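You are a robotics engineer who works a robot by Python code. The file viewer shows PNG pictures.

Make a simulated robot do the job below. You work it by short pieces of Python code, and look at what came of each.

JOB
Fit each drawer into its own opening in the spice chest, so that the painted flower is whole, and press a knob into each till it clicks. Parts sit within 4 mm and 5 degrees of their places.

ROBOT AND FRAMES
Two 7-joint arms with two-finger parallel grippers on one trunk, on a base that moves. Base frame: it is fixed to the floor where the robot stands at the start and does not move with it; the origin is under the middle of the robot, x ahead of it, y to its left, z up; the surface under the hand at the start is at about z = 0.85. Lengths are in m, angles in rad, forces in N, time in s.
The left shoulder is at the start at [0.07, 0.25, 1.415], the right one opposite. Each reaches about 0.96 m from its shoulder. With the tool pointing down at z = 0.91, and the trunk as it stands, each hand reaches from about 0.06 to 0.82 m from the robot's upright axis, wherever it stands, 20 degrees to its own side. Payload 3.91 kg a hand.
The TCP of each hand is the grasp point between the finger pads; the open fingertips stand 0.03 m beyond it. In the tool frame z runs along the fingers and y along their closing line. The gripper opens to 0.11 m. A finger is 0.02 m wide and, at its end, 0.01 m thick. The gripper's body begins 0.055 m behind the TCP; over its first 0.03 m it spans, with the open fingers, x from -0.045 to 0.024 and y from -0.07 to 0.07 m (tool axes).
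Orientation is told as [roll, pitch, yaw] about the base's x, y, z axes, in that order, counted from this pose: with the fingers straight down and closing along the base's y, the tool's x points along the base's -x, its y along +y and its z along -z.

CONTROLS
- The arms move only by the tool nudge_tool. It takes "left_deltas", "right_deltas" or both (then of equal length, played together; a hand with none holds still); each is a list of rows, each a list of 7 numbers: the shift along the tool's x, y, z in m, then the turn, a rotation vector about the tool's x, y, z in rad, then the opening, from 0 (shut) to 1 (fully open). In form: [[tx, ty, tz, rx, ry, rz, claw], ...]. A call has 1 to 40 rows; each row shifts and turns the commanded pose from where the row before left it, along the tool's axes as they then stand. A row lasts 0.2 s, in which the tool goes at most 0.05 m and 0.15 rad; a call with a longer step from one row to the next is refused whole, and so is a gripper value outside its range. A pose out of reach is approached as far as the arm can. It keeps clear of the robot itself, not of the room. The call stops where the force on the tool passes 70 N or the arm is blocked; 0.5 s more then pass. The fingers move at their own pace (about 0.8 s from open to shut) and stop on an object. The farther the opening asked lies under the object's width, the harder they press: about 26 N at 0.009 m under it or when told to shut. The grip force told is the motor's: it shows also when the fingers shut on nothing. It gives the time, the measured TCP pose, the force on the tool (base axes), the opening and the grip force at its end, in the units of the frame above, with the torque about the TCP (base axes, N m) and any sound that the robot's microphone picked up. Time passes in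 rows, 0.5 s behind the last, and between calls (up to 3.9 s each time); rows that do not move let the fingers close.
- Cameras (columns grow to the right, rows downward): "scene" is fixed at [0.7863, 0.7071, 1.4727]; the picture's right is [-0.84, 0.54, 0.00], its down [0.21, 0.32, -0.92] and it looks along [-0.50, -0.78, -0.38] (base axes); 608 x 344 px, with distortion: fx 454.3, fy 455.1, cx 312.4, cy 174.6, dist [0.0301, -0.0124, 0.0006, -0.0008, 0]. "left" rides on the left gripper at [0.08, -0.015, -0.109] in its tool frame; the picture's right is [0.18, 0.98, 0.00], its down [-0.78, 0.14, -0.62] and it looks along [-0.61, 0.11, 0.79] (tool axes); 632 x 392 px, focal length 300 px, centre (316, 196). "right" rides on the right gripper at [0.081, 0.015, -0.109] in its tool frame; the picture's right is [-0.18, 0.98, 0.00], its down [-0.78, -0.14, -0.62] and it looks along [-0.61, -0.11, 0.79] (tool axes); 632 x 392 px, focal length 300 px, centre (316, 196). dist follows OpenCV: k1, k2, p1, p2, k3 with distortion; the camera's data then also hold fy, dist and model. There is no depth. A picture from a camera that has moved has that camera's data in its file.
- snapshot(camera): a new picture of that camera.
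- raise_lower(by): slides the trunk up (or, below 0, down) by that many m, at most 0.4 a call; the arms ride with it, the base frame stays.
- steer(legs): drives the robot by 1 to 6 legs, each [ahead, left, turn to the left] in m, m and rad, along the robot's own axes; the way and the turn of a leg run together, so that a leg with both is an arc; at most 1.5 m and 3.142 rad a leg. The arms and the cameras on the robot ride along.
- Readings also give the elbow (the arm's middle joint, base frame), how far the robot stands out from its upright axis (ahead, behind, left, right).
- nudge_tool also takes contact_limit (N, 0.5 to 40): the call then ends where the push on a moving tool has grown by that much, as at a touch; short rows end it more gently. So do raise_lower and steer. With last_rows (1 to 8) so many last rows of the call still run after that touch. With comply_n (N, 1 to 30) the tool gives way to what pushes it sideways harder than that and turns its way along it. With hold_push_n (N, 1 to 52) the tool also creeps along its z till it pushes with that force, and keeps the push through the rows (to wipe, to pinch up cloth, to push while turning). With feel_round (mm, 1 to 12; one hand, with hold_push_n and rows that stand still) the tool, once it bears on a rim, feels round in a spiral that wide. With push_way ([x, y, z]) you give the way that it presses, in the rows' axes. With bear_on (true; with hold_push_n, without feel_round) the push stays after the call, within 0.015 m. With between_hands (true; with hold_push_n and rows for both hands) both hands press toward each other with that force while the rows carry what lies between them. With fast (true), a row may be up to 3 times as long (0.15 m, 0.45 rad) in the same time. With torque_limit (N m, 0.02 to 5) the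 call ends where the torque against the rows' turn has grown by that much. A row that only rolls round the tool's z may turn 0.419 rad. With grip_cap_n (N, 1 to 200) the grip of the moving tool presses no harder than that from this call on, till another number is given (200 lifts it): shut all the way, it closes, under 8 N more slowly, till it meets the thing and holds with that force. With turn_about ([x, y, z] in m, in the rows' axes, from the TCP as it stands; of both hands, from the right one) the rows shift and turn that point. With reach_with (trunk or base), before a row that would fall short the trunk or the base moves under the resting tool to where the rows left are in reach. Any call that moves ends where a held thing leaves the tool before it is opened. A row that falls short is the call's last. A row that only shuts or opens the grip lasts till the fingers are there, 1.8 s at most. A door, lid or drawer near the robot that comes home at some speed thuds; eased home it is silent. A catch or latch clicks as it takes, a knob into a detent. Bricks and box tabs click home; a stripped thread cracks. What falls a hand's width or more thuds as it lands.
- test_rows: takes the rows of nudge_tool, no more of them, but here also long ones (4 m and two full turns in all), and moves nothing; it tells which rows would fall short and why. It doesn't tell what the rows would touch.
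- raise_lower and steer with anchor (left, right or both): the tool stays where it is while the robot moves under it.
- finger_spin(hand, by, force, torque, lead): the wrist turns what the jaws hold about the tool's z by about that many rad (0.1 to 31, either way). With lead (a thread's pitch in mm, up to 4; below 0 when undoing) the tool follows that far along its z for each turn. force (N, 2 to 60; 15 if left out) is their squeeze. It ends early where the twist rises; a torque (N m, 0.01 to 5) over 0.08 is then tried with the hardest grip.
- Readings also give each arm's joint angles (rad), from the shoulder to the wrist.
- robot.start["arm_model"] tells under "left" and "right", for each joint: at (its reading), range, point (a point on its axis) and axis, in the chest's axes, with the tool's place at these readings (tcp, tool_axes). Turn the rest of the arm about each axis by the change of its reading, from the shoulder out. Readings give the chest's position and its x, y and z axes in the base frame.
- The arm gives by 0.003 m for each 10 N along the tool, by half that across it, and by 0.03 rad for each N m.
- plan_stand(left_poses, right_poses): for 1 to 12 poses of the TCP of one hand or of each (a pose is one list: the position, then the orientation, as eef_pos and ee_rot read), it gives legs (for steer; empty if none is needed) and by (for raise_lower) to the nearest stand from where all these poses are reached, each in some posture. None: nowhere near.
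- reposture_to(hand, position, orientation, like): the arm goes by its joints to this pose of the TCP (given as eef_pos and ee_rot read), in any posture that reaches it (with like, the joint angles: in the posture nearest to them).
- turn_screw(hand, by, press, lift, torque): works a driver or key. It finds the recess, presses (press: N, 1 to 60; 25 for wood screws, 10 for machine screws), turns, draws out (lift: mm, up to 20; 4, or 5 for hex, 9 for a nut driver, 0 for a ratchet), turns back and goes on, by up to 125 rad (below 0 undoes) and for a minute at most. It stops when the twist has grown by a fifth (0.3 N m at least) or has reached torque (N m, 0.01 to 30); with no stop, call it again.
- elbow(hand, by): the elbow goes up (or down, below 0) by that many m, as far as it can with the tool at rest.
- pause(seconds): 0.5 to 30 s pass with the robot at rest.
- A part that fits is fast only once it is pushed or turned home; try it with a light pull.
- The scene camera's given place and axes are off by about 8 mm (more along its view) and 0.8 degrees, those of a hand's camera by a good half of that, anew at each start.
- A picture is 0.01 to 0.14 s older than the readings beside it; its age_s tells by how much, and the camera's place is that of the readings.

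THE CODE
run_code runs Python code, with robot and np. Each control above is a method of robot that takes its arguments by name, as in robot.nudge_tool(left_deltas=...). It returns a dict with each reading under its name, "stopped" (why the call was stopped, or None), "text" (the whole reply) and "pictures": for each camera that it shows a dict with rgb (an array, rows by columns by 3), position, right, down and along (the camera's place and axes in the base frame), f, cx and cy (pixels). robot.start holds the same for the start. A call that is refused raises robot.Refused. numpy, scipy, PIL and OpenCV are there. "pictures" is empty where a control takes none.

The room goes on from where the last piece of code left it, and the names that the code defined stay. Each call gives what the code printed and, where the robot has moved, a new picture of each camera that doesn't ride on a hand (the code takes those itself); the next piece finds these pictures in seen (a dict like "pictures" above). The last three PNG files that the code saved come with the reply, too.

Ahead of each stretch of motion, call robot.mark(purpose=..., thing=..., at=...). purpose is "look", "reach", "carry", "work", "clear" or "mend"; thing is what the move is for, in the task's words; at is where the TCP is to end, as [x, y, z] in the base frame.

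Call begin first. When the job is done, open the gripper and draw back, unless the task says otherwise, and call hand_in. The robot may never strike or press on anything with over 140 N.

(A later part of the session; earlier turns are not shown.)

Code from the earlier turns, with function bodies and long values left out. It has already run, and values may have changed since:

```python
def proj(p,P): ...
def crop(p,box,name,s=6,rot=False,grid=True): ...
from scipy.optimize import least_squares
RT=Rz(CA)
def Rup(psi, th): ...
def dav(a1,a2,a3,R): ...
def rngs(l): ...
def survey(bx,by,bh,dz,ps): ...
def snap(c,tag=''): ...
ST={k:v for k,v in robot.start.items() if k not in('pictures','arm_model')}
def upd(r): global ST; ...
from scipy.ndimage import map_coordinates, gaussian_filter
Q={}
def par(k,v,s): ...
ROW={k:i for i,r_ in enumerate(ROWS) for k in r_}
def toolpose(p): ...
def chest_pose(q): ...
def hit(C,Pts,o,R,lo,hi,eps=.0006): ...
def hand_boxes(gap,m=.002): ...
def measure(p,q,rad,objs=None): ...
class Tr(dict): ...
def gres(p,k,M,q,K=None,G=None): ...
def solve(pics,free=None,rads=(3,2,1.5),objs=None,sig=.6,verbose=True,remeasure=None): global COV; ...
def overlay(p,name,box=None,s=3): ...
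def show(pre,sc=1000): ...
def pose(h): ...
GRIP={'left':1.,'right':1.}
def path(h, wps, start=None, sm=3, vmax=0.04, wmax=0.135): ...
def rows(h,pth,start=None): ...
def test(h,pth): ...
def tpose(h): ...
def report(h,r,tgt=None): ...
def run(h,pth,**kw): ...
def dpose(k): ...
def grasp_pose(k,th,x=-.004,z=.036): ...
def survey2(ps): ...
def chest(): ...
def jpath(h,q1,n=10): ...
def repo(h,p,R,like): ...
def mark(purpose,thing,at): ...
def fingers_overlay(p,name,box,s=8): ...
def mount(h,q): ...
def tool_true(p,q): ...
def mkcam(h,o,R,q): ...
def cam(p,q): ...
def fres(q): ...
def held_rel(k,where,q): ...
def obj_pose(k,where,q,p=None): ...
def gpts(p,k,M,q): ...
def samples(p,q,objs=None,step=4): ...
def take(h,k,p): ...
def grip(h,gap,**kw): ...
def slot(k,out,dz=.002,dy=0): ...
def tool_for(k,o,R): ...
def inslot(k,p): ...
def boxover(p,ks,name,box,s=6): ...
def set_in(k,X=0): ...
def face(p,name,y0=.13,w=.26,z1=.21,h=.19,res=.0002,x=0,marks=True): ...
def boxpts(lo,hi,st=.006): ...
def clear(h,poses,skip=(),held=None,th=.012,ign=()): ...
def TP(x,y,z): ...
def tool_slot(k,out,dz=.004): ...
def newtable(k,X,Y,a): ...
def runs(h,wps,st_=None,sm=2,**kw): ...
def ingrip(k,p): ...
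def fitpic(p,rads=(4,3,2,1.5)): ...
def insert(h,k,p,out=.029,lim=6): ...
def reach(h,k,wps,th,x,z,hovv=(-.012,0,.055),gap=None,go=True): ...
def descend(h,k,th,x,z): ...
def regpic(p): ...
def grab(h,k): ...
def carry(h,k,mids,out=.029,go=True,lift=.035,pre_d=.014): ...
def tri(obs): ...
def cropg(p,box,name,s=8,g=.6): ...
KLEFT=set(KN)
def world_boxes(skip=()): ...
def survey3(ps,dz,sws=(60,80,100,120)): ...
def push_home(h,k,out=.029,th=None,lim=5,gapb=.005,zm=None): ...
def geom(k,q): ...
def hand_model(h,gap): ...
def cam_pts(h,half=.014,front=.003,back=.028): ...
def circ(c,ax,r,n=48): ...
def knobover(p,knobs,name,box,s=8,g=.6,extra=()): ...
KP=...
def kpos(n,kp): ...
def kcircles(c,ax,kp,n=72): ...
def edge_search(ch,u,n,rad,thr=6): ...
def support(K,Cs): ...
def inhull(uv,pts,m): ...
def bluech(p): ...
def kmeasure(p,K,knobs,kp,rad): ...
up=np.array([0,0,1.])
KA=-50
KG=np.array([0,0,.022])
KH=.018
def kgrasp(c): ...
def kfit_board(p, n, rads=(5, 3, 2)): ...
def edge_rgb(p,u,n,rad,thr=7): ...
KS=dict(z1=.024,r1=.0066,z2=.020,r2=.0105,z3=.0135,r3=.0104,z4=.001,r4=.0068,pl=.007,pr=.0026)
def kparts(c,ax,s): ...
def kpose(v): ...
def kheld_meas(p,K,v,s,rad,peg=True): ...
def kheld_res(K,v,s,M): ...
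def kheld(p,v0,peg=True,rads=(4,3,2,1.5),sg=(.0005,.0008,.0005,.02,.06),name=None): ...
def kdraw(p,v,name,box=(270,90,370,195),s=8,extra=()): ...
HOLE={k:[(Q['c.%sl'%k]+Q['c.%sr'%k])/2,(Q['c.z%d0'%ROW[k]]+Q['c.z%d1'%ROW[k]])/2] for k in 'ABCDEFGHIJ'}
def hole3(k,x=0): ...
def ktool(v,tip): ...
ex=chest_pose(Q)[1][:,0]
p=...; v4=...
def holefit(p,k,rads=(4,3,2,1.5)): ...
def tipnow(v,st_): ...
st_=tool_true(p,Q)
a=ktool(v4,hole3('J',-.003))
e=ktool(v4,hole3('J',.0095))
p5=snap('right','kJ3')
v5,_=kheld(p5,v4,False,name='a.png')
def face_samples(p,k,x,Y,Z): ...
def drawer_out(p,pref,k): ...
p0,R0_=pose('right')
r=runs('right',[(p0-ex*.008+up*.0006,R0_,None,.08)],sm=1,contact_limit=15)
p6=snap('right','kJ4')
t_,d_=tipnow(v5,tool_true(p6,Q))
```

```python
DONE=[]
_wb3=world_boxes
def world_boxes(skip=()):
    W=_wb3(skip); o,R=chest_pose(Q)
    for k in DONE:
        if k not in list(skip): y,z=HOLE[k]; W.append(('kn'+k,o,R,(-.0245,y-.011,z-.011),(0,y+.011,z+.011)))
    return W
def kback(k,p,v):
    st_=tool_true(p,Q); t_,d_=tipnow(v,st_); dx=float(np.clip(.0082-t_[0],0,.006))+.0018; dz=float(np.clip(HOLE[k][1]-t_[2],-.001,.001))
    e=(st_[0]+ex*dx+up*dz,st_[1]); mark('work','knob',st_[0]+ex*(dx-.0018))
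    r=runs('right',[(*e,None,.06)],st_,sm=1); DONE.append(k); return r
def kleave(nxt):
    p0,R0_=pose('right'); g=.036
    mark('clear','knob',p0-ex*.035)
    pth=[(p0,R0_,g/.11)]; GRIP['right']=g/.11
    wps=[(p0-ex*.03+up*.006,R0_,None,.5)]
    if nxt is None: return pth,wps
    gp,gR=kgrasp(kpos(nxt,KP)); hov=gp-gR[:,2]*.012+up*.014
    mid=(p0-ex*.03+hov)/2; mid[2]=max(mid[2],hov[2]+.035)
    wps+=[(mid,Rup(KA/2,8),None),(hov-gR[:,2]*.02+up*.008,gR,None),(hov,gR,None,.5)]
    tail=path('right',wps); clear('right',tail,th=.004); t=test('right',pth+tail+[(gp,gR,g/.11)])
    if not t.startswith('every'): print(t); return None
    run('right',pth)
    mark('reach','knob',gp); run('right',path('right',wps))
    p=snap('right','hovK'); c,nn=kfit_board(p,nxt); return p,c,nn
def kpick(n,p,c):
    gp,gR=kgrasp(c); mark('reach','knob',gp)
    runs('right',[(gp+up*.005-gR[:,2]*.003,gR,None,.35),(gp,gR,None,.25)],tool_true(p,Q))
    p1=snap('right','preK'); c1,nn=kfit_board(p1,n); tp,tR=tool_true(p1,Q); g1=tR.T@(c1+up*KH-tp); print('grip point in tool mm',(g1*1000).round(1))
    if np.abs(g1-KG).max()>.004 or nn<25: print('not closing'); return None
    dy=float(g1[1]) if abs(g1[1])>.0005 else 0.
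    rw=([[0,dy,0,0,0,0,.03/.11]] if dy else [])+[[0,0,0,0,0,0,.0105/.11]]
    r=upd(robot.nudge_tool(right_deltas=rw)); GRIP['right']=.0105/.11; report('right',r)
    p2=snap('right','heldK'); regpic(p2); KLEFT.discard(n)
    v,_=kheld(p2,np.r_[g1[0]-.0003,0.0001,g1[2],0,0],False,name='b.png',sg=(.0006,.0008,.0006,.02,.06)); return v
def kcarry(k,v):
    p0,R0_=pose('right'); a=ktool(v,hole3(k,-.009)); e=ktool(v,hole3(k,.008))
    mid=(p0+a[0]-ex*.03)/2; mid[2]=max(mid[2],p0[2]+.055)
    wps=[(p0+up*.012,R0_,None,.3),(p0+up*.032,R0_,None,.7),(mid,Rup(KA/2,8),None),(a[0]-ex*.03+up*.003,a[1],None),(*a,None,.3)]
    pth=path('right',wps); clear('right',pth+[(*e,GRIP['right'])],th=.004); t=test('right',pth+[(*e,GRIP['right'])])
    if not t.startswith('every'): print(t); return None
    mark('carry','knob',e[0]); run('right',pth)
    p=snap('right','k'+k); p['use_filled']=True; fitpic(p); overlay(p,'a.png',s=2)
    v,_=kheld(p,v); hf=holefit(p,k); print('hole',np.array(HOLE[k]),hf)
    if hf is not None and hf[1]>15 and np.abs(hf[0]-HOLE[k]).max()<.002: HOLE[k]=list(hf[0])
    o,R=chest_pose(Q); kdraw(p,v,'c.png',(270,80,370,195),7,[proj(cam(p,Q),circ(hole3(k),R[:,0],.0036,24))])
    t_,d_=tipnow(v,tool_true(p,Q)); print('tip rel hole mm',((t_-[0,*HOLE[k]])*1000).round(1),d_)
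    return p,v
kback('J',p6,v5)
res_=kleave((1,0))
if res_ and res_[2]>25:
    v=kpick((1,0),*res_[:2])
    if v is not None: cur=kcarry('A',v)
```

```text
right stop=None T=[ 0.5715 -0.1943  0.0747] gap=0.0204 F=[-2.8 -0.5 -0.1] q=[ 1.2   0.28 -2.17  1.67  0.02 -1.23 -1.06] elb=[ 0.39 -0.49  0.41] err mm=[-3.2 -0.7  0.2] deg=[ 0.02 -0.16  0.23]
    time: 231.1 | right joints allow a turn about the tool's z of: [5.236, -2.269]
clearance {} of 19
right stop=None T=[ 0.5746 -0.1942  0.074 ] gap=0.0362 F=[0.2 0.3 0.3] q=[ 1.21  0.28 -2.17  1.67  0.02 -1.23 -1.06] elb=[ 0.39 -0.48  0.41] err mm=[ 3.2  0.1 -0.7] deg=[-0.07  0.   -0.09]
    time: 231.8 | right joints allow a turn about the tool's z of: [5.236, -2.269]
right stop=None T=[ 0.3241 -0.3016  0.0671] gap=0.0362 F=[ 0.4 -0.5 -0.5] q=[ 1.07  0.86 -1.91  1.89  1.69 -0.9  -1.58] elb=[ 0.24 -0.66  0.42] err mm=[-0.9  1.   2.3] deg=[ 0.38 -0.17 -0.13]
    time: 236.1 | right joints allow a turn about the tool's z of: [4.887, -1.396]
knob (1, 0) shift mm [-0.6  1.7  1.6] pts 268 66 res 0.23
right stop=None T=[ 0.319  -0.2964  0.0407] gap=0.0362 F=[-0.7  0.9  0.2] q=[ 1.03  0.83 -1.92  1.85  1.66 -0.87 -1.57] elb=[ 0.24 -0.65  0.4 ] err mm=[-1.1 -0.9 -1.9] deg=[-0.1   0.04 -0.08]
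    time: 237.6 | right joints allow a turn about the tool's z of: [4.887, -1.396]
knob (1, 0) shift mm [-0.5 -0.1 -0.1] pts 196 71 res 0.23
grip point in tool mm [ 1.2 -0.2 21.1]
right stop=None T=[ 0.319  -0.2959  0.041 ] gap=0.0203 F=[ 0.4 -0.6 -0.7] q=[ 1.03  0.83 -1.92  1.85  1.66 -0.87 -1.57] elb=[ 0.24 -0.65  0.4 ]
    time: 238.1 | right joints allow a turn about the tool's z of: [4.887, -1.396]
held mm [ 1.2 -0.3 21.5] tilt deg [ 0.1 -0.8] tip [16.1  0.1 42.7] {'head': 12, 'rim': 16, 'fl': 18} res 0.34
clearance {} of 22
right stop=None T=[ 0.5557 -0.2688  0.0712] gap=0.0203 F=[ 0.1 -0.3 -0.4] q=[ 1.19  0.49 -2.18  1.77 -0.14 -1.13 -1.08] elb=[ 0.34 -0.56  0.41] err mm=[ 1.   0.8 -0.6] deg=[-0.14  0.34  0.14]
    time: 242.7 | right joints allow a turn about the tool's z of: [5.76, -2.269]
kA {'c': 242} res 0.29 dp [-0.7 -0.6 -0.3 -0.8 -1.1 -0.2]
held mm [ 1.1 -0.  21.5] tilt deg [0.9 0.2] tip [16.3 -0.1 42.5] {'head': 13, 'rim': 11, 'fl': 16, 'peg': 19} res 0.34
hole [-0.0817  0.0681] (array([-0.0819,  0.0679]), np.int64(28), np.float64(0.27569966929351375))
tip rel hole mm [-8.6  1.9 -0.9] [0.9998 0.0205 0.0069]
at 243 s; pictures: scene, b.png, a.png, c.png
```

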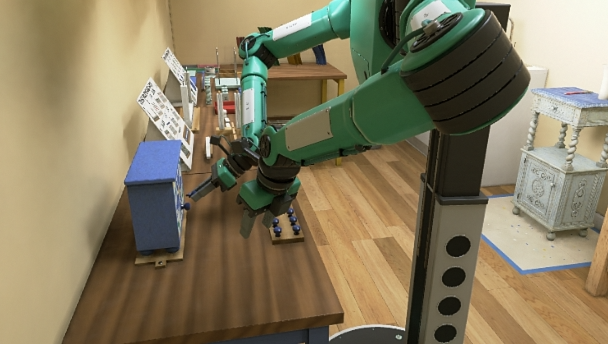

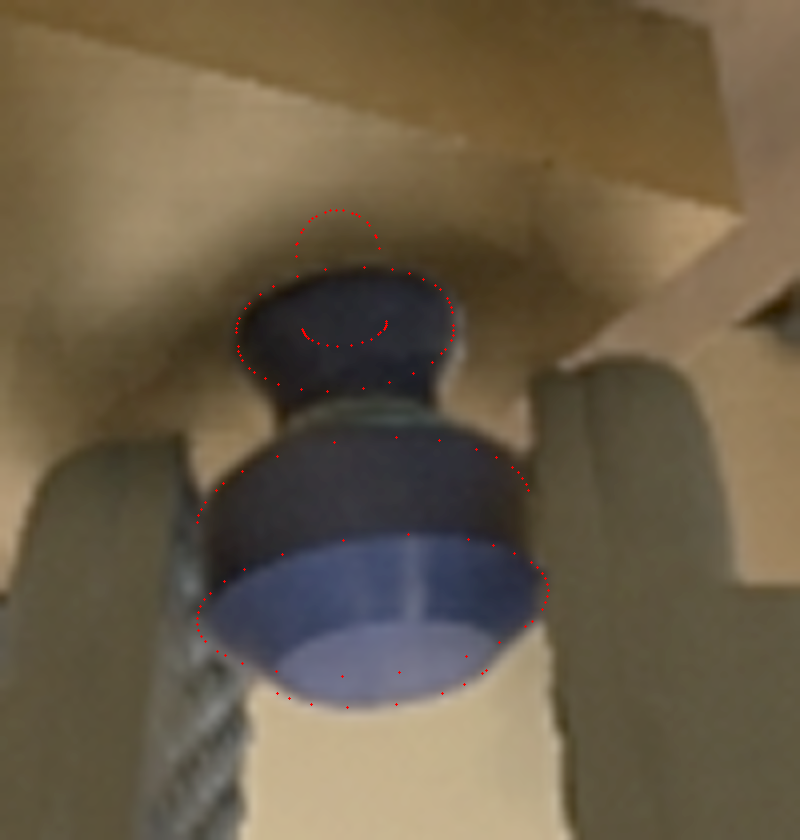

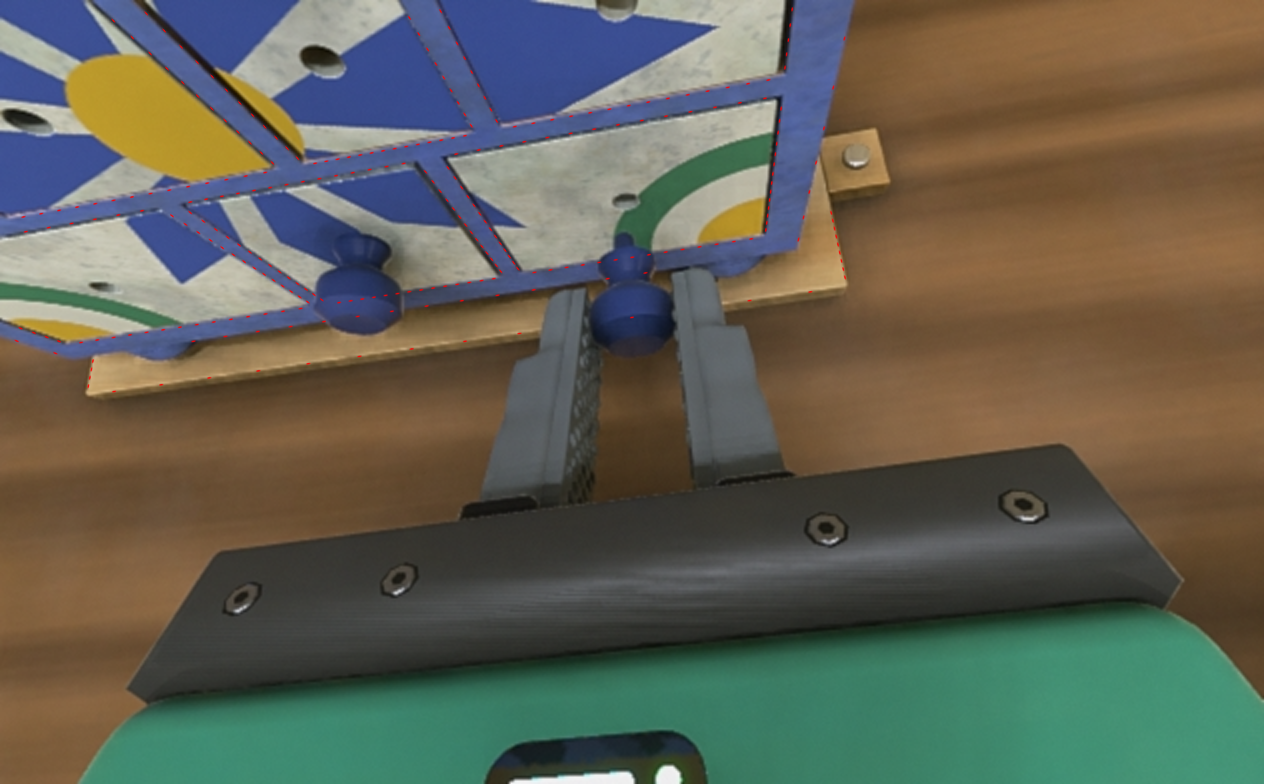

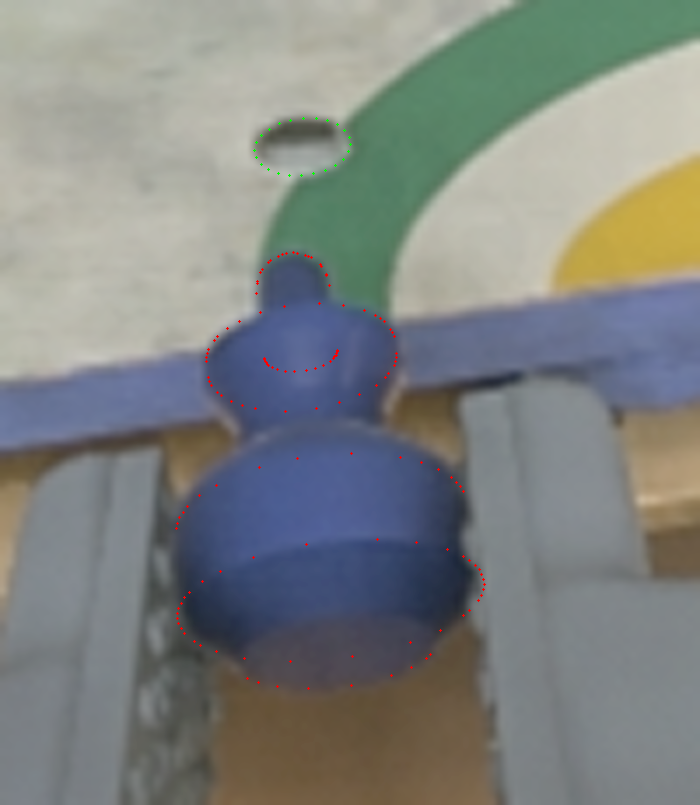

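```python
_samples=samples
def samples(p,q,objs=None,step=4):
    out=_samples(p,q,objs,step)
    if 'c' in out and p.get('use_filled'):
        p.setdefault('done',list(DONE)); K=cam(p,q); o,R=chest_pose(q); A=out['c']; ok=np.ones(len(A),bool)
        for k in p['done']:
            y,z=HOLE[k]; ok&=~hit(K['position'],A[:,2:5],o,R,(-.025,y-.012,z-.012),(0,y+.012,z+.012))
        ok&=~hit(K['position'],A[:,2:5],*tool_true(p,q),(-.014,-.013,.005),(.022,.013,.046))
        out['c']=A[ok]
    return out
def kpress(k,p,v):
    st_=tool_true(p,Q); a=ktool(v,hole3(k,-.004)); b=ktool(v,hole3(k,.007)); e=ktool(v,hole3(k,.0145)-up*.0005)
    mark('work','knob',ktool(v,hole3(k,.008))[0])
    r=runs('right',[(*a,None,.06),(*b,None,.07),(*e,None,.05)],st_,sm=1,contact_limit=16)
    p5=snap('right','k2'+k); p5['use_filled']=True; fitpic(p5); v5,_=kheld(p5,v,False,name='b.png')
    t_,d_=tipnow(v5,tool_true(p5,Q)); print('tip rel hole mm',((t_-[0,*HOLE[k]])*1000).round(1),d_)
    return 'snap' in r['text'],p5,v5
def kpull(k,p5,v5):
    p0,R0_=pose('right'); F=max(0,-(RT.T@ST['right_force'])[0]); d=.003+.0006*F
    mark('work','knob',p0-ex*.003)
    r=runs('right',[(p0-ex*d,R0_,None,.1)],sm=1,contact_limit=20)
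    p6=snap('right','k3'+k); p6['use_filled']=True; fitpic(p6); out=drawer_out(p6,p5,k)
    t_,d_=tipnow(v5,tool_true(p6,Q)); print('tip rel hole mm',((t_-[0,*HOLE[k]])*1000).round(1),d_)
    crop(p6,(210,70,420,200),'c.png',5)
    return p6,out,.0082-t_[0]
ok,p5,v5=kpress('A',*cur)
if ok: p6,out,back=kpull('A',p5,v5)
```

```text
right stop=None T=[ 0.5732 -0.2702  0.0714] gap=0.0203 F=[-9.7 -0.7  0.5] q=[ 1.2   0.48 -2.16  1.72 -0.1  -1.09 -1.09] elb=[ 0.35 -0.55  0.42] err mm=[-5.2 -1.  -0. ] deg=[ 0.1  -0.12  0.13]
    time: 245.1 | right joints allow a turn about the tool's z of: [5.585, -2.269] | heard: snap
k2A {'c': 251} res 0.35 dp [-0.9 -0.8 -0.2 -1.7 -0.4  0.2]
held mm [ 1.1 -0.1 21.6] tilt deg [ 1.4 -0.3] tip [16.5  0.  42.5] {'head': 13, 'rim': 10, 'fl': 17} res 0.37
tip rel hole mm [ 8.7 -0.2 -0.6] [ 0.9999 -0.0078  0.0096]
right stop=None T=[ 0.568  -0.2688  0.0715] gap=0.0203 F=[ 0.4  0.3 -0.5] q=[ 1.19  0.48 -2.16  1.74 -0.12 -1.11 -1.09] elb=[ 0.35 -0.56  0.41] err mm=[3.6 1.4 0.1] deg=[ 0.03 -0.06 -0.18]
    time: 246.3 | right joints allow a turn about the tool's z of: [5.76, -2.269]
k3A {'c': 238} res 0.42 dp [ 0.2  0.6  0.6 -0.7  0.5 -0.5]
drawer A stands out mm 3.00 ncc 1.00 n 3573
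tip rel hole mm [ 5.3 -0.5  0. ] [ 0.9999 -0.009   0.0126]
at 246 s; pictures: scene, b.png, c.png
```

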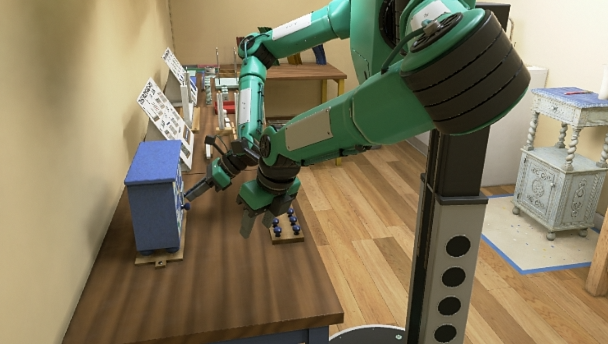

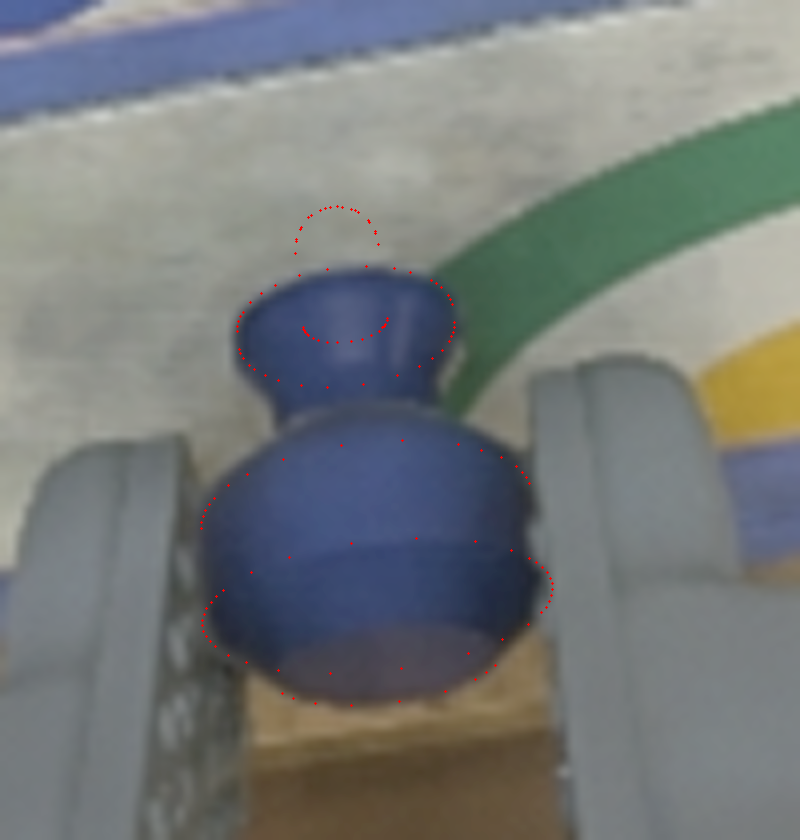

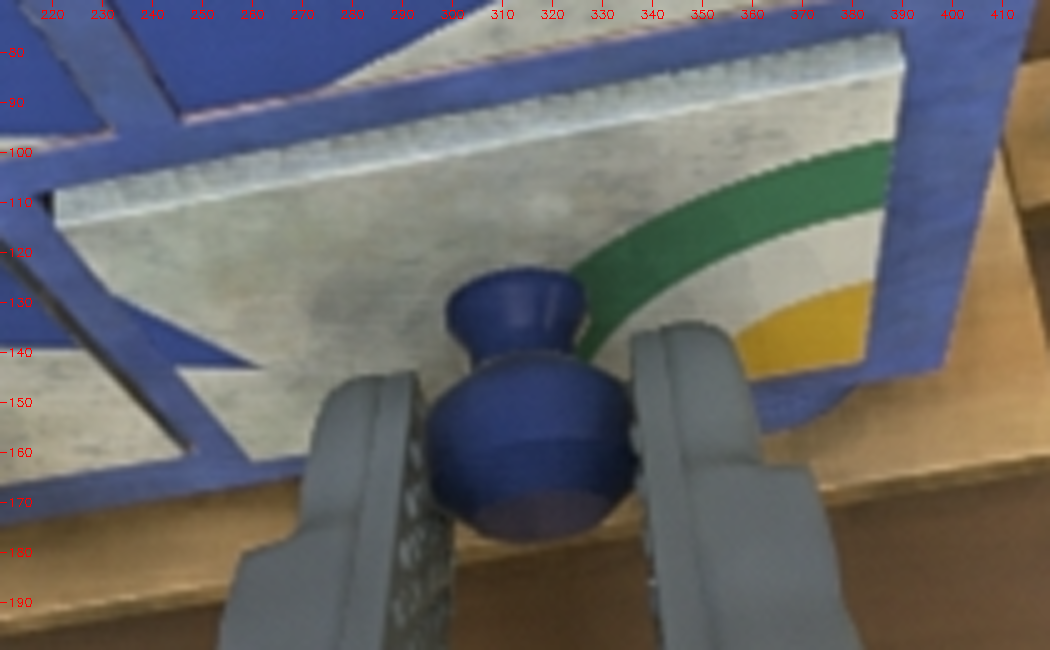

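```python
def fetch(prev,n,k):
    global cur
    cur=None
    kback(prev,p6,v5)
    res_=kleave(n)
    if not res_ or res_[2]<=25: print('knob not found'); return
    if np.linalg.norm(res_[1]-kpos(n,KP))>.0045: print('board shifted?'); return
    v=kpick(n,*res_[:2])
    if v is None: return
    if not .018<ST['right_finger_gap']<.023: print('odd grip'); return
    cur=kcarry(k,v)
fetch('A',(0,1),'B')
```

```text
right stop=None T=[ 0.5726 -0.2697  0.0708] gap=0.0203 F=[-3.1  0.8  0.6] q=[ 1.19  0.48 -2.16  1.73 -0.11 -1.1  -1.09] elb=[ 0.35 -0.55  0.41] err mm=[-1.3 -0.1 -0.8] deg=[-0.01  0.05  0.05]
    time: 247.1 | right joints allow a turn about the tool's z of: [5.585, -2.269]
clearance {} of 20
right stop=None T=[ 0.5729 -0.2705  0.0724] gap=0.0364 F=[-0.3 -0.   0.7] q=[ 1.2   0.48 -2.15  1.73 -0.11 -1.1  -1.09] elb=[ 0.35 -0.55  0.41] err mm=[ 0.3 -0.8  1.6] deg=[ 0.03 -0.    0.1 ]
    time: 247.7 | right joints allow a turn about the tool's z of: [5.585, -2.269]
right stop=None T=[ 0.3764 -0.2516  0.0629] gap=0.0364 F=[-0.4 -0.9 -0.7] q=[ 1.06  0.7  -1.83  1.76  1.71 -0.96 -1.52] elb=[ 0.28 -0.62  0.39] err mm=[ 1.4  1.2 -1.9] deg=[-0.08 -0.07 -0.09]
    time: 252.1 | right joints allow a turn about the tool's z of: [4.887, -1.396]
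knob (0, 1) shift mm [-0.1  1.1  0.7] pts 321 66 res 0.26
right stop=None T=[ 0.3694 -0.2478  0.0441] gap=0.0364 F=[-0.3 -0.2 -0.4] q=[ 1.02  0.68 -1.84  1.73  1.68 -0.93 -1.53] elb=[ 0.28 -0.61  0.38] err mm=[-1.1 -1.4  2.3] deg=[-0.05 -0.1  -0.01]
    time: 253.3 | right joints allow a turn about the tool's z of: [4.887, -1.396]
knob (0, 1) shift mm [-0.3 -0.1  2. ] pts 267 68 res 0.31
grip point in tool mm [ 0.9 -0.6 22.1]
right stop=None T=[ 0.3696 -0.2455  0.0437] gap=0.0202 F=[ 0.1 -0.1  0.4] q=[ 1.02  0.68 -1.83  1.73  1.69 -0.93 -1.54] elb=[ 0.28 -0.61  0.38]
    time: 254.2 | right joints allow a turn about the tool's z of: [4.887, -1.396]
held mm [ 0.9 -0.1 22.7] tilt deg [ 0.4 -0.8] tip [15.9  0.3 43.8] {'head': 12, 'rim': 16, 'fl': 17} res 0.24
clearance {} of 22
right stop=None T=[ 0.5559 -0.1131  0.0712] gap=0.0202 F=[-1.1 -0.1 -0.7] q=[ 1.21  0.1  -2.22  1.61  0.08 -1.28 -1.02] elb=[ 0.41 -0.42  0.4 ] err mm=[ 2.   1.2 -1.6] deg=[-0.28  0.52  0.18]
    time: 258.7 | right joints allow a turn about the tool's z of: [5.061, -2.269]
kB {'c': 195} res 0.29 dp [-0.8  0.7 -0.2  1.1 -1.1  1.4]
held mm [ 0.8 -0.  22.9] tilt deg [ 0.8 -0.6] tip [15.9  0.2 44. ] {'head': 12, 'rim': 13, 'fl': 17, 'peg': 20} res 0.29
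hole [0.0733 0.0681] (array([0.0732, 0.0682]), np.int64(28), np.float64(0.2483933320666439))
tip rel hole mm [-7.8  0.8 -3. ] [ 1.      0.0047 -0.0034]
at 259 s; pictures: scene, b.png, a.png, c.png
```

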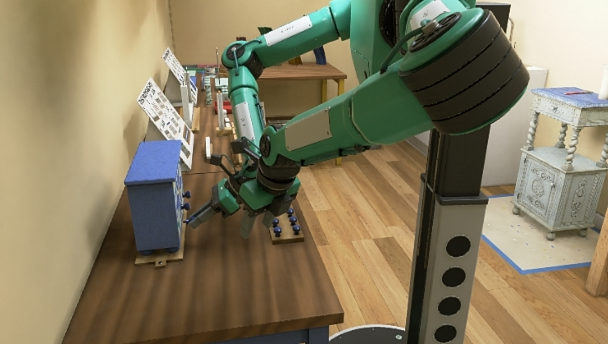

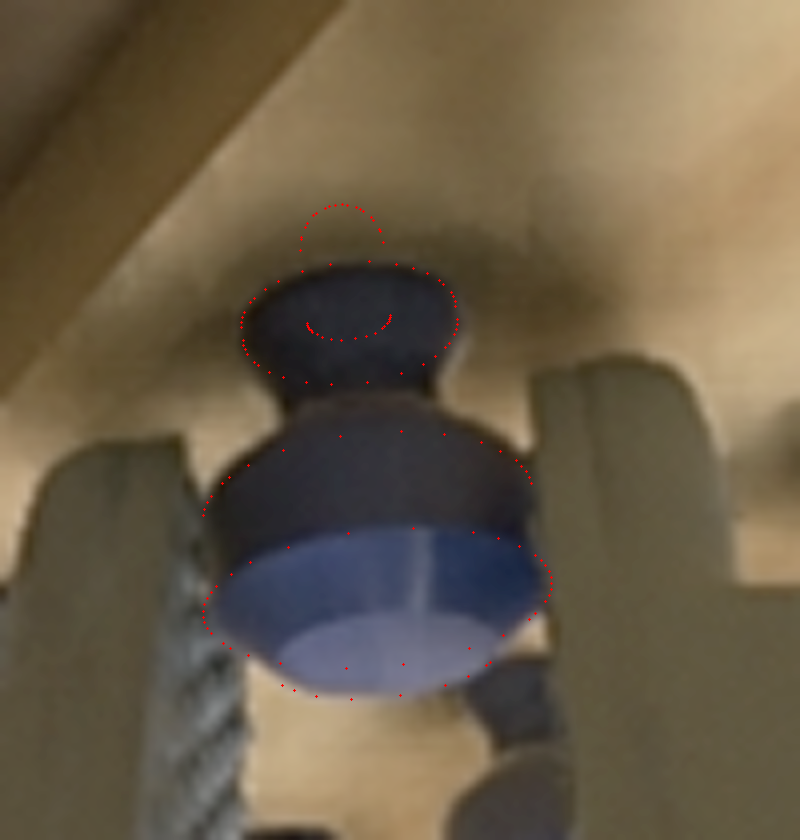

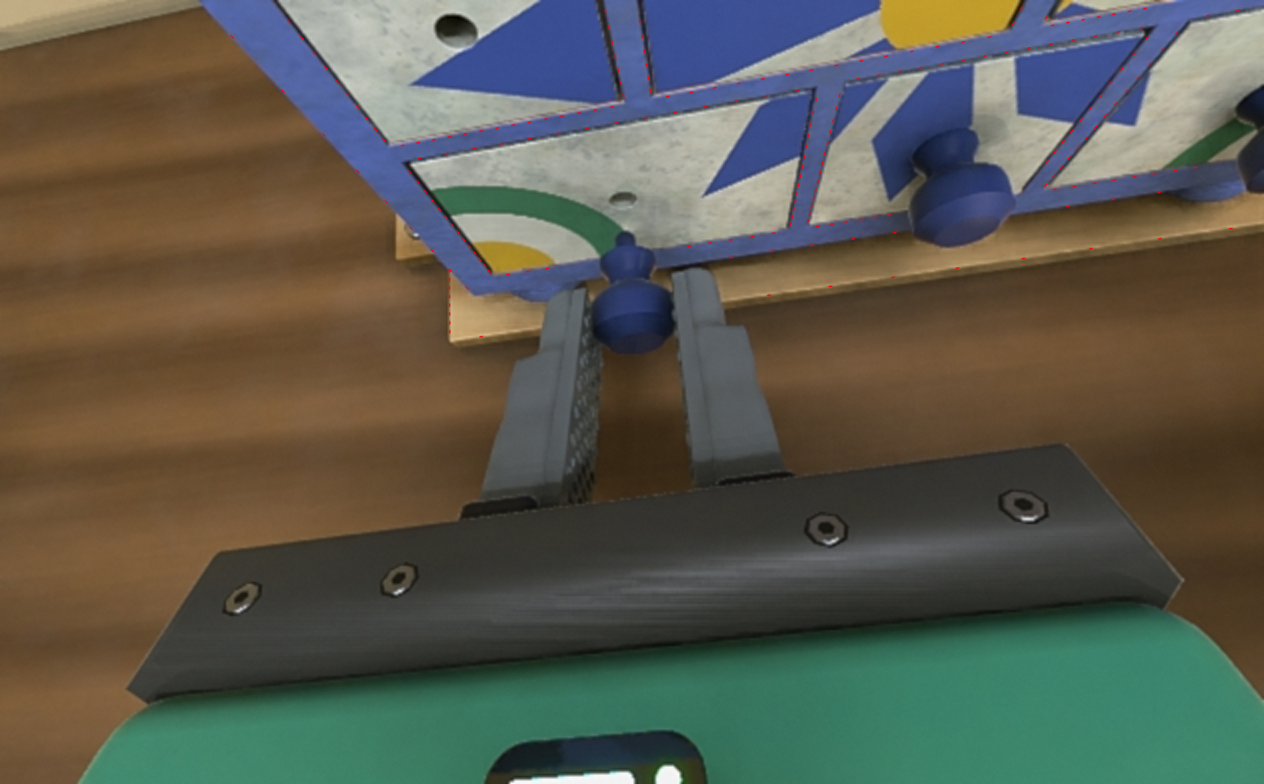

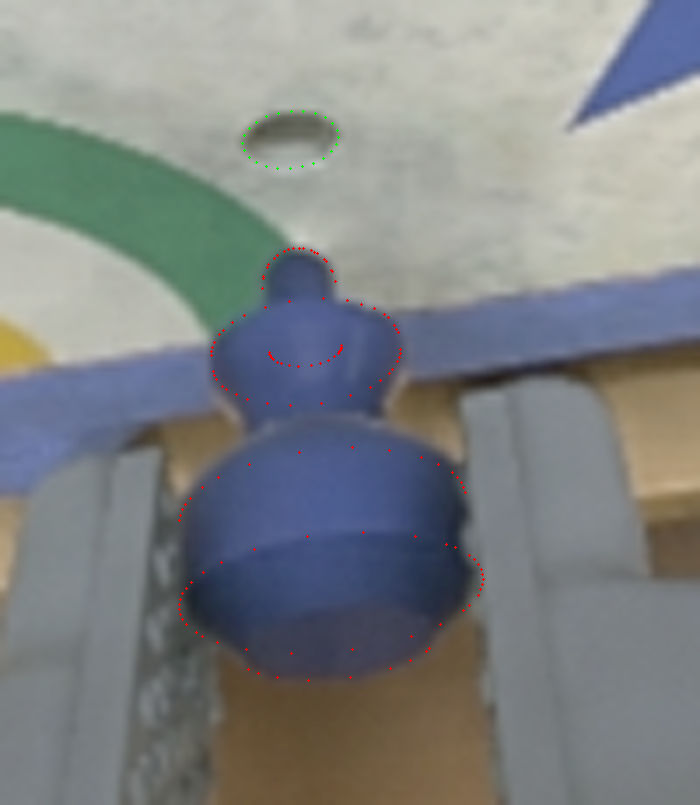

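```python
ok,p5,v5=kpress('B',*cur)
if ok: p6,out,back=kpull('B',p5,v5)
```

```text
right stop=None T=[ 0.5712 -0.1147  0.0741] gap=0.0202 F=[-11.2  -1.3   0.5] q=[ 1.22  0.1  -2.21  1.58  0.09 -1.24 -1.03] elb=[ 0.41 -0.41  0.41] err mm=[-6.2 -0.3  1.4] deg=[-0.04 -0.08  0.24]
    time: 261.1 | right joints allow a turn about the tool's z of: [4.887, -2.269] | heard: snap
k2B {'c': 219} res 0.29 dp [-1.1 -0.2  0.5  0.1 -0.4  1.4]
held mm [ 0.7 -0.1 23.1] tilt deg [ 1.1 -1.2] tip [16.   0.4 44.1] {'head': 12, 'rim': 10, 'fl': 18} res 0.43
tip rel hole mm [ 8.4 -0.1 -0.5] [ 1.     -0.0061  0.0064]
right stop=None T=[ 0.567  -0.1156  0.0724] gap=0.0202 F=[-0.1 -0.4  0.1] q=[ 1.21  0.1  -2.21  1.59  0.08 -1.25 -1.03] elb=[ 0.41 -0.41  0.41] err mm=[ 5.5 -0.9 -1.7] deg=[-0.03 -0.12 -0.05]
    time: 262.3 | right joints allow a turn about the tool's z of: [5.061, -2.269]
k3B {'c': 196} res 0.31 dp [ 0.2 -0.9  0.2  1.2  0.   0.9]
drawer B stands out mm 3.75 ncc 0.99 n 5235
tip rel hole mm [ 4.7  0.2 -0.6] [ 0.9999 -0.0045  0.0095]
at 262 s; pictures: scene, b.png, c.png
```

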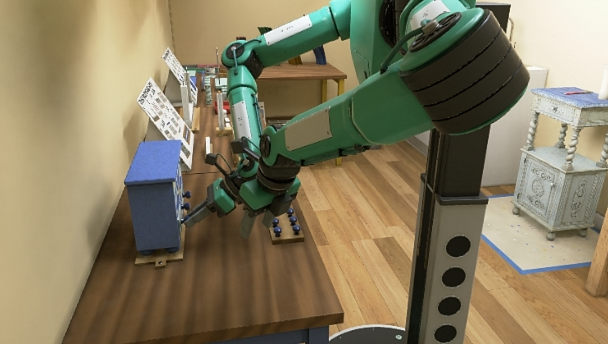

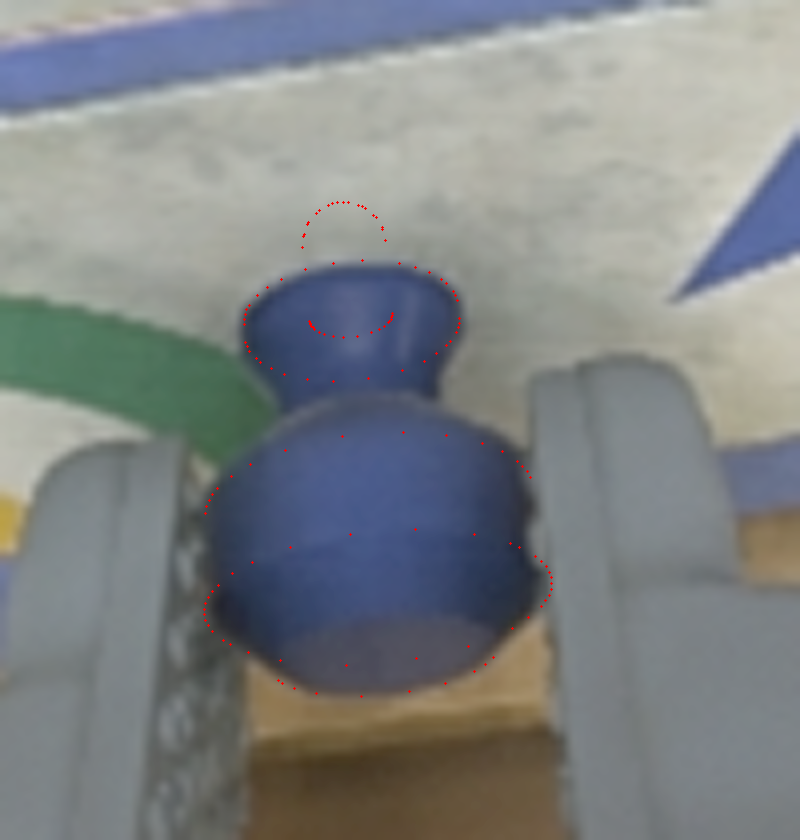

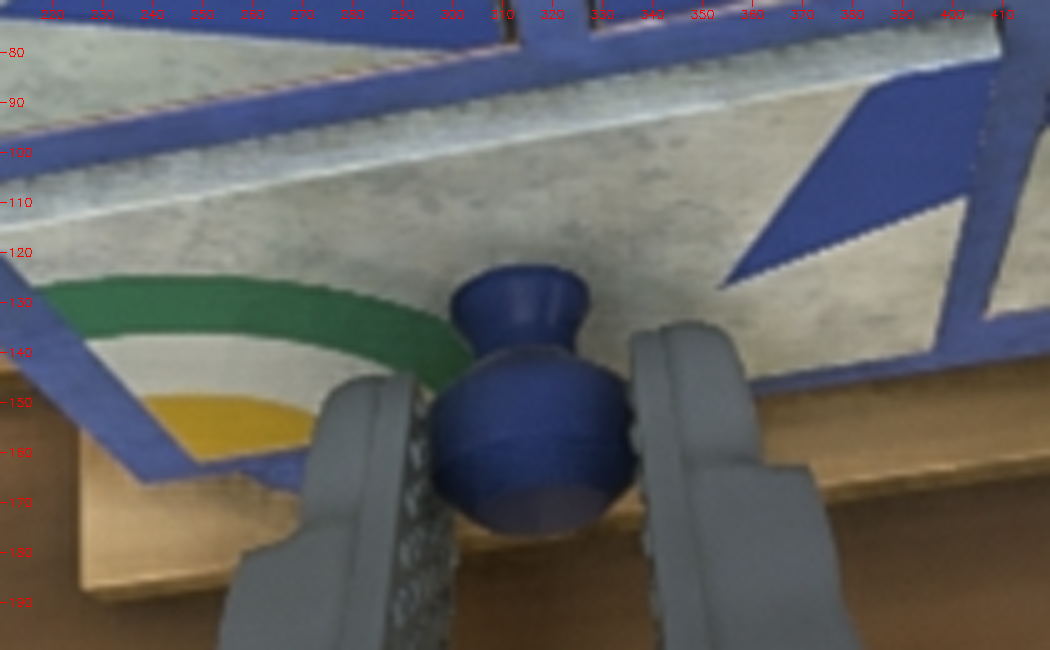

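```python
for k in 'CEIF': HOLE[k][1]=.1253
fetch('B',(1,1),'C')
```

```text
right stop=None T=[ 0.57   -0.1145  0.073 ] gap=0.0202 F=[-2.2 -0.1 -1.8] q=[ 1.22  0.1  -2.21  1.58  0.09 -1.24 -1.03] elb=[ 0.4  -0.42  0.41] err mm=[-2.7 -0.3 -0.1] deg=[-0.03  0.14 -0.15]
    time: 263.4 | right joints allow a turn about the tool's z of: [5.061, -2.269]
clearance {} of 20
right stop=None T=[ 0.5732 -0.1154  0.074 ] gap=0.0361 F=[-0.4 -0.8 -0.2] q=[ 1.22  0.1  -2.21  1.58  0.08 -1.25 -1.03] elb=[ 0.41 -0.41  0.41] err mm=[ 3.2 -0.9  1. ] deg=[-0.16 -0.4  -0.  ]
    time: 264.0 | right joints allow a turn about the tool's z of: [5.061, -2.269]
right stop=None T=[ 0.3238 -0.2507  0.065 ] gap=0.0361 F=[ 0.3  0.6 -0.3] q=[ 1.    0.77 -1.82  1.89  1.6  -0.94 -1.44] elb=[ 0.26 -0.64  0.39] err mm=[-1.3  2.   0.2] deg=[0.22 0.37 0.23]
    time: 268.4 | right joints allow a turn about the tool's z of: [4.363, -1.571]
knob (1, 1) shift mm [-1.4  1.2  1.2] pts 249 66 res 0.23
right stop=None T=[ 0.3186 -0.2479  0.0423] gap=0.0361 F=[ 0.3 -1.1 -0.1] q=[ 0.97  0.74 -1.85  1.85  1.57 -0.89 -1.44] elb=[ 0.26 -0.63  0.38] err mm=[-0.7 -1.7  0. ] deg=[ 0.13 -0.14 -0.28]
    time: 269.6 | right joints allow a turn about the tool's z of: [4.363, -1.571]
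knob (1, 1) shift mm [-1.7 -0.2  0.8] pts 190 69 res 0.25
grip point in tool mm [ 0.5  0.2 22.2]
right stop=None T=[ 0.3184 -0.2481  0.0427] gap=0.0201 F=[-0.7 -0.6  0.5] q=[ 0.97  0.74 -1.85  1.85  1.57 -0.89 -1.44] elb=[ 0.26 -0.63  0.38]
    time: 270.2 | right joints allow a turn about the tool's z of: [4.363, -1.571]
held mm [ 0.4 -0.2 22.8] tilt deg [ 0.3 -0.5] tip [15.4  0.  43.9] {'head': 12, 'rim': 16, 'fl': 17} res 0.29
clearance {} of 22
right stop=None T=[ 0.5543 -0.2755  0.131 ] gap=0.0201 F=[-0.1 -0.  -0.1] q=[ 1.27  0.56 -2.14  1.91 -0.07 -1.17 -1.16] elb=[ 0.34 -0.58  0.45] err mm=[0.1 1.9 0.6] deg=[-0.07 -0.02  0.12]
    time: 274.7 | right joints allow a turn about the tool's z of: [5.76, -2.269]
kC {'c': 338} res 0.60 dp [-0.1 -1.   0.7 -1.7  0.5  1.5]
held mm [ 0.4 -0.1 22.7] tilt deg [ 0.7 -0.5] tip [15.5  0.1 43.8] {'head': 7, 'rim': 13, 'fl': 17, 'peg': 20} res 0.42
hole [-0.0897  0.1253] (array([-0.0892,  0.1255]), np.int64(28), np.float64(0.1857785598669264))
tip rel hole mm [-8.2  2.6  0.1] [ 1.     -0.0002  0.0068]
at 275 s; pictures: scene, b.png, a.png, c.png
```

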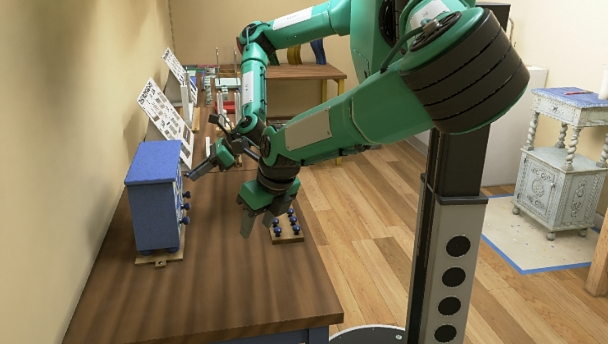

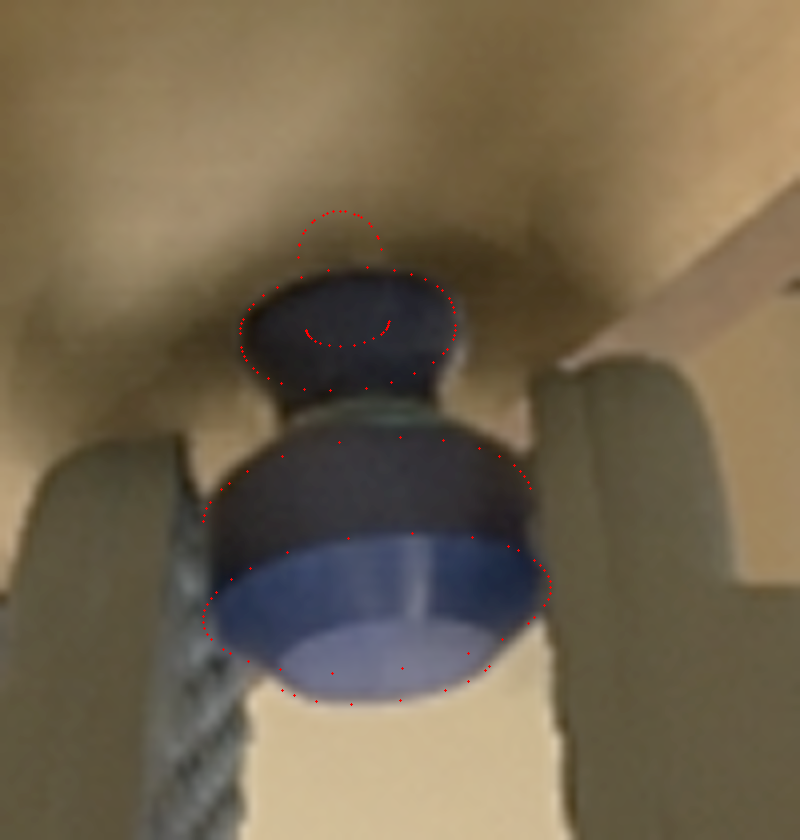

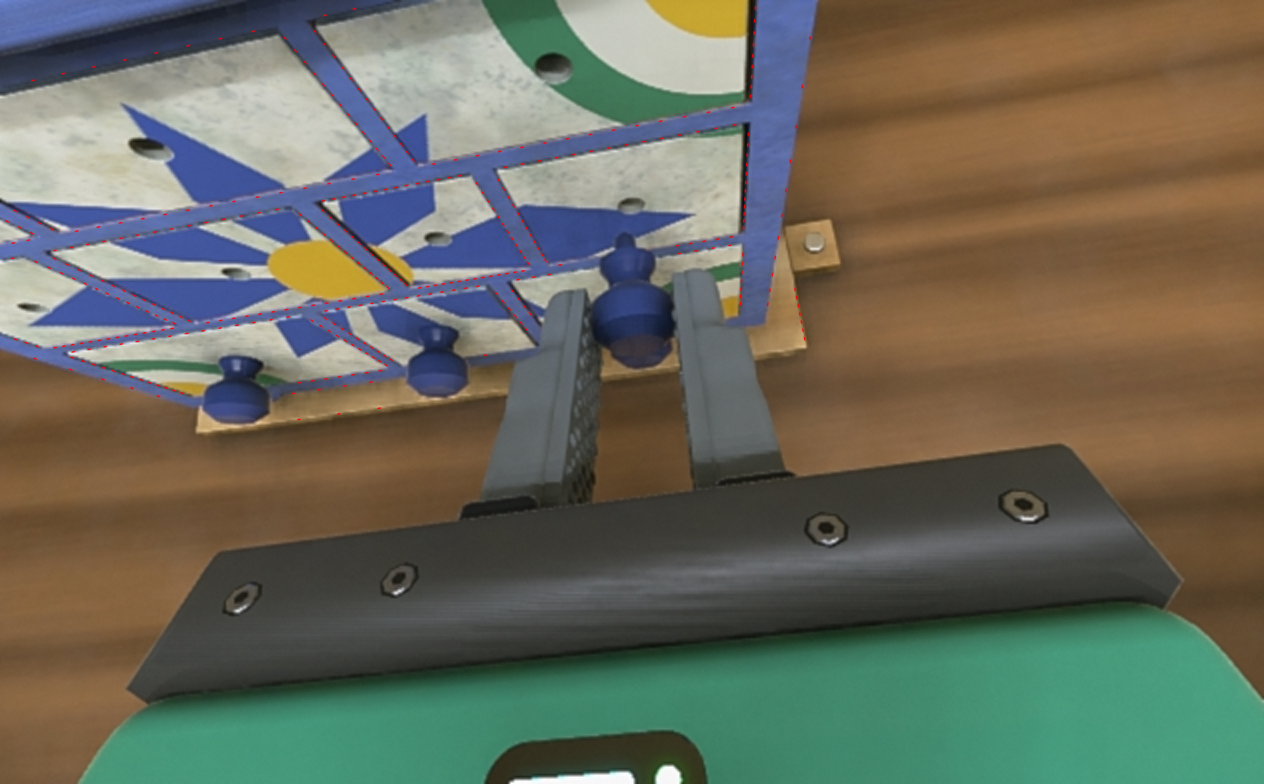

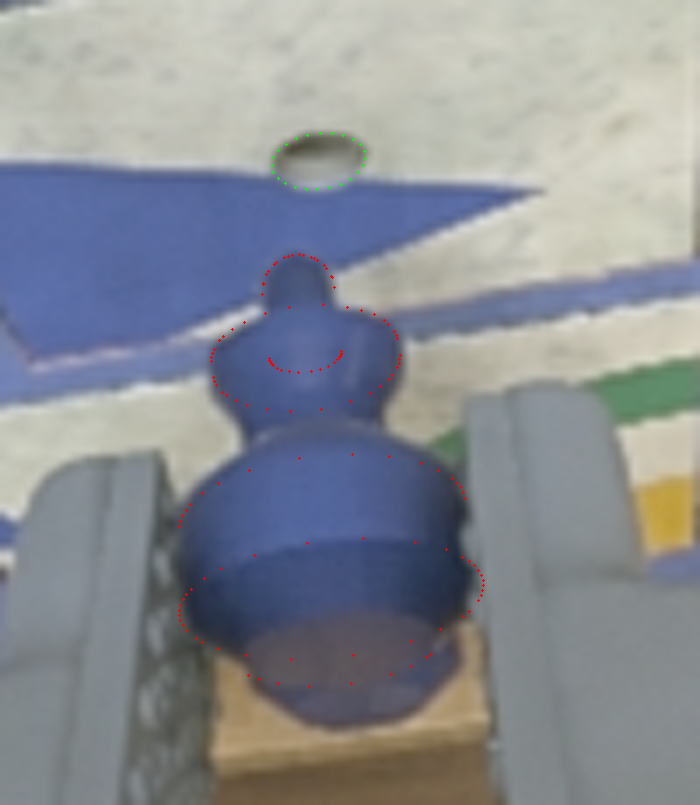

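```python
for k in 'DHEIF': print(k,np.array(HOLE[k]),holefit(cur[0],k))
ok,p5,v5=kpress('C',*cur)
if ok: p6,out,back=kpull('C',p5,v5)
```

```text
D [-0.0819  0.1752] (array([-0.0814,  0.1738]), np.int64(27), np.float64(0.2963780968716793))
H [0.0057 0.1752] (array([0.005 , 0.1739]), np.int64(28), np.float64(0.3704337563876746))
E [-0.034   0.1253] (array([-0.0349,  0.1255]), np.int64(28), np.float64(0.1512145032684148))
I [0.0265 0.1253] (array([0.0266, 0.1254]), np.int64(28), np.float64(0.23544198707014738))
F [0.0933 0.1253] (array([0.0932, 0.1257]), np.int64(28), np.float64(0.30687230622397804))
right stop=None T=[ 0.5717 -0.2772  0.131 ] gap=0.0201 F=[-12.8  -0.8   0.7] q=[ 1.3   0.55 -2.14  1.87 -0.03 -1.12 -1.17] elb=[ 0.35 -0.58  0.45] err mm=[-6.1 -0.4  0.8] deg=[-0.1   0.15  0.01]
    time: 277.1 | right joints allow a turn about the tool's z of: [5.76, -2.269] | heard: snap
k2C {'c': 316} res 0.67 dp [-0.5 -0.9  0.7 -1.1  0.4  0.3]
held mm [ 0.3 -0.1 22.6] tilt deg [ 1.4 -1. ] tip [15.7  0.3 43.5] {'head': 11, 'rim': 11, 'fl': 17} res 0.46
tip rel hole mm [ 8.5 -0.  -0.3] [ 0.9999 -0.0088  0.0113]
right stop=None T=[ 0.5669 -0.2783  0.1299] gap=0.0201 F=[-0.5 -0.4  0.7] q=[ 1.29  0.55 -2.14  1.88 -0.05 -1.14 -1.16] elb=[ 0.35 -0.58  0.45] err mm=[ 5.9 -1.1 -1.1] deg=[-0.03 -0.23  0.01]
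    time: 278.4 | right joints allow a turn about the tool's z of: [5.76, -2.269]
k3C {'c': 313} res 0.64 dp [ 0.4 -0.7  0.6 -0.9  1.   1.6]
drawer C stands out mm 4.00 ncc 0.98 n 1441
tip rel hole mm [ 4.1 -1.2 -0.2] [ 0.9998 -0.0093  0.0167]
at 278 s; pictures: scene, b.png, c.png
```

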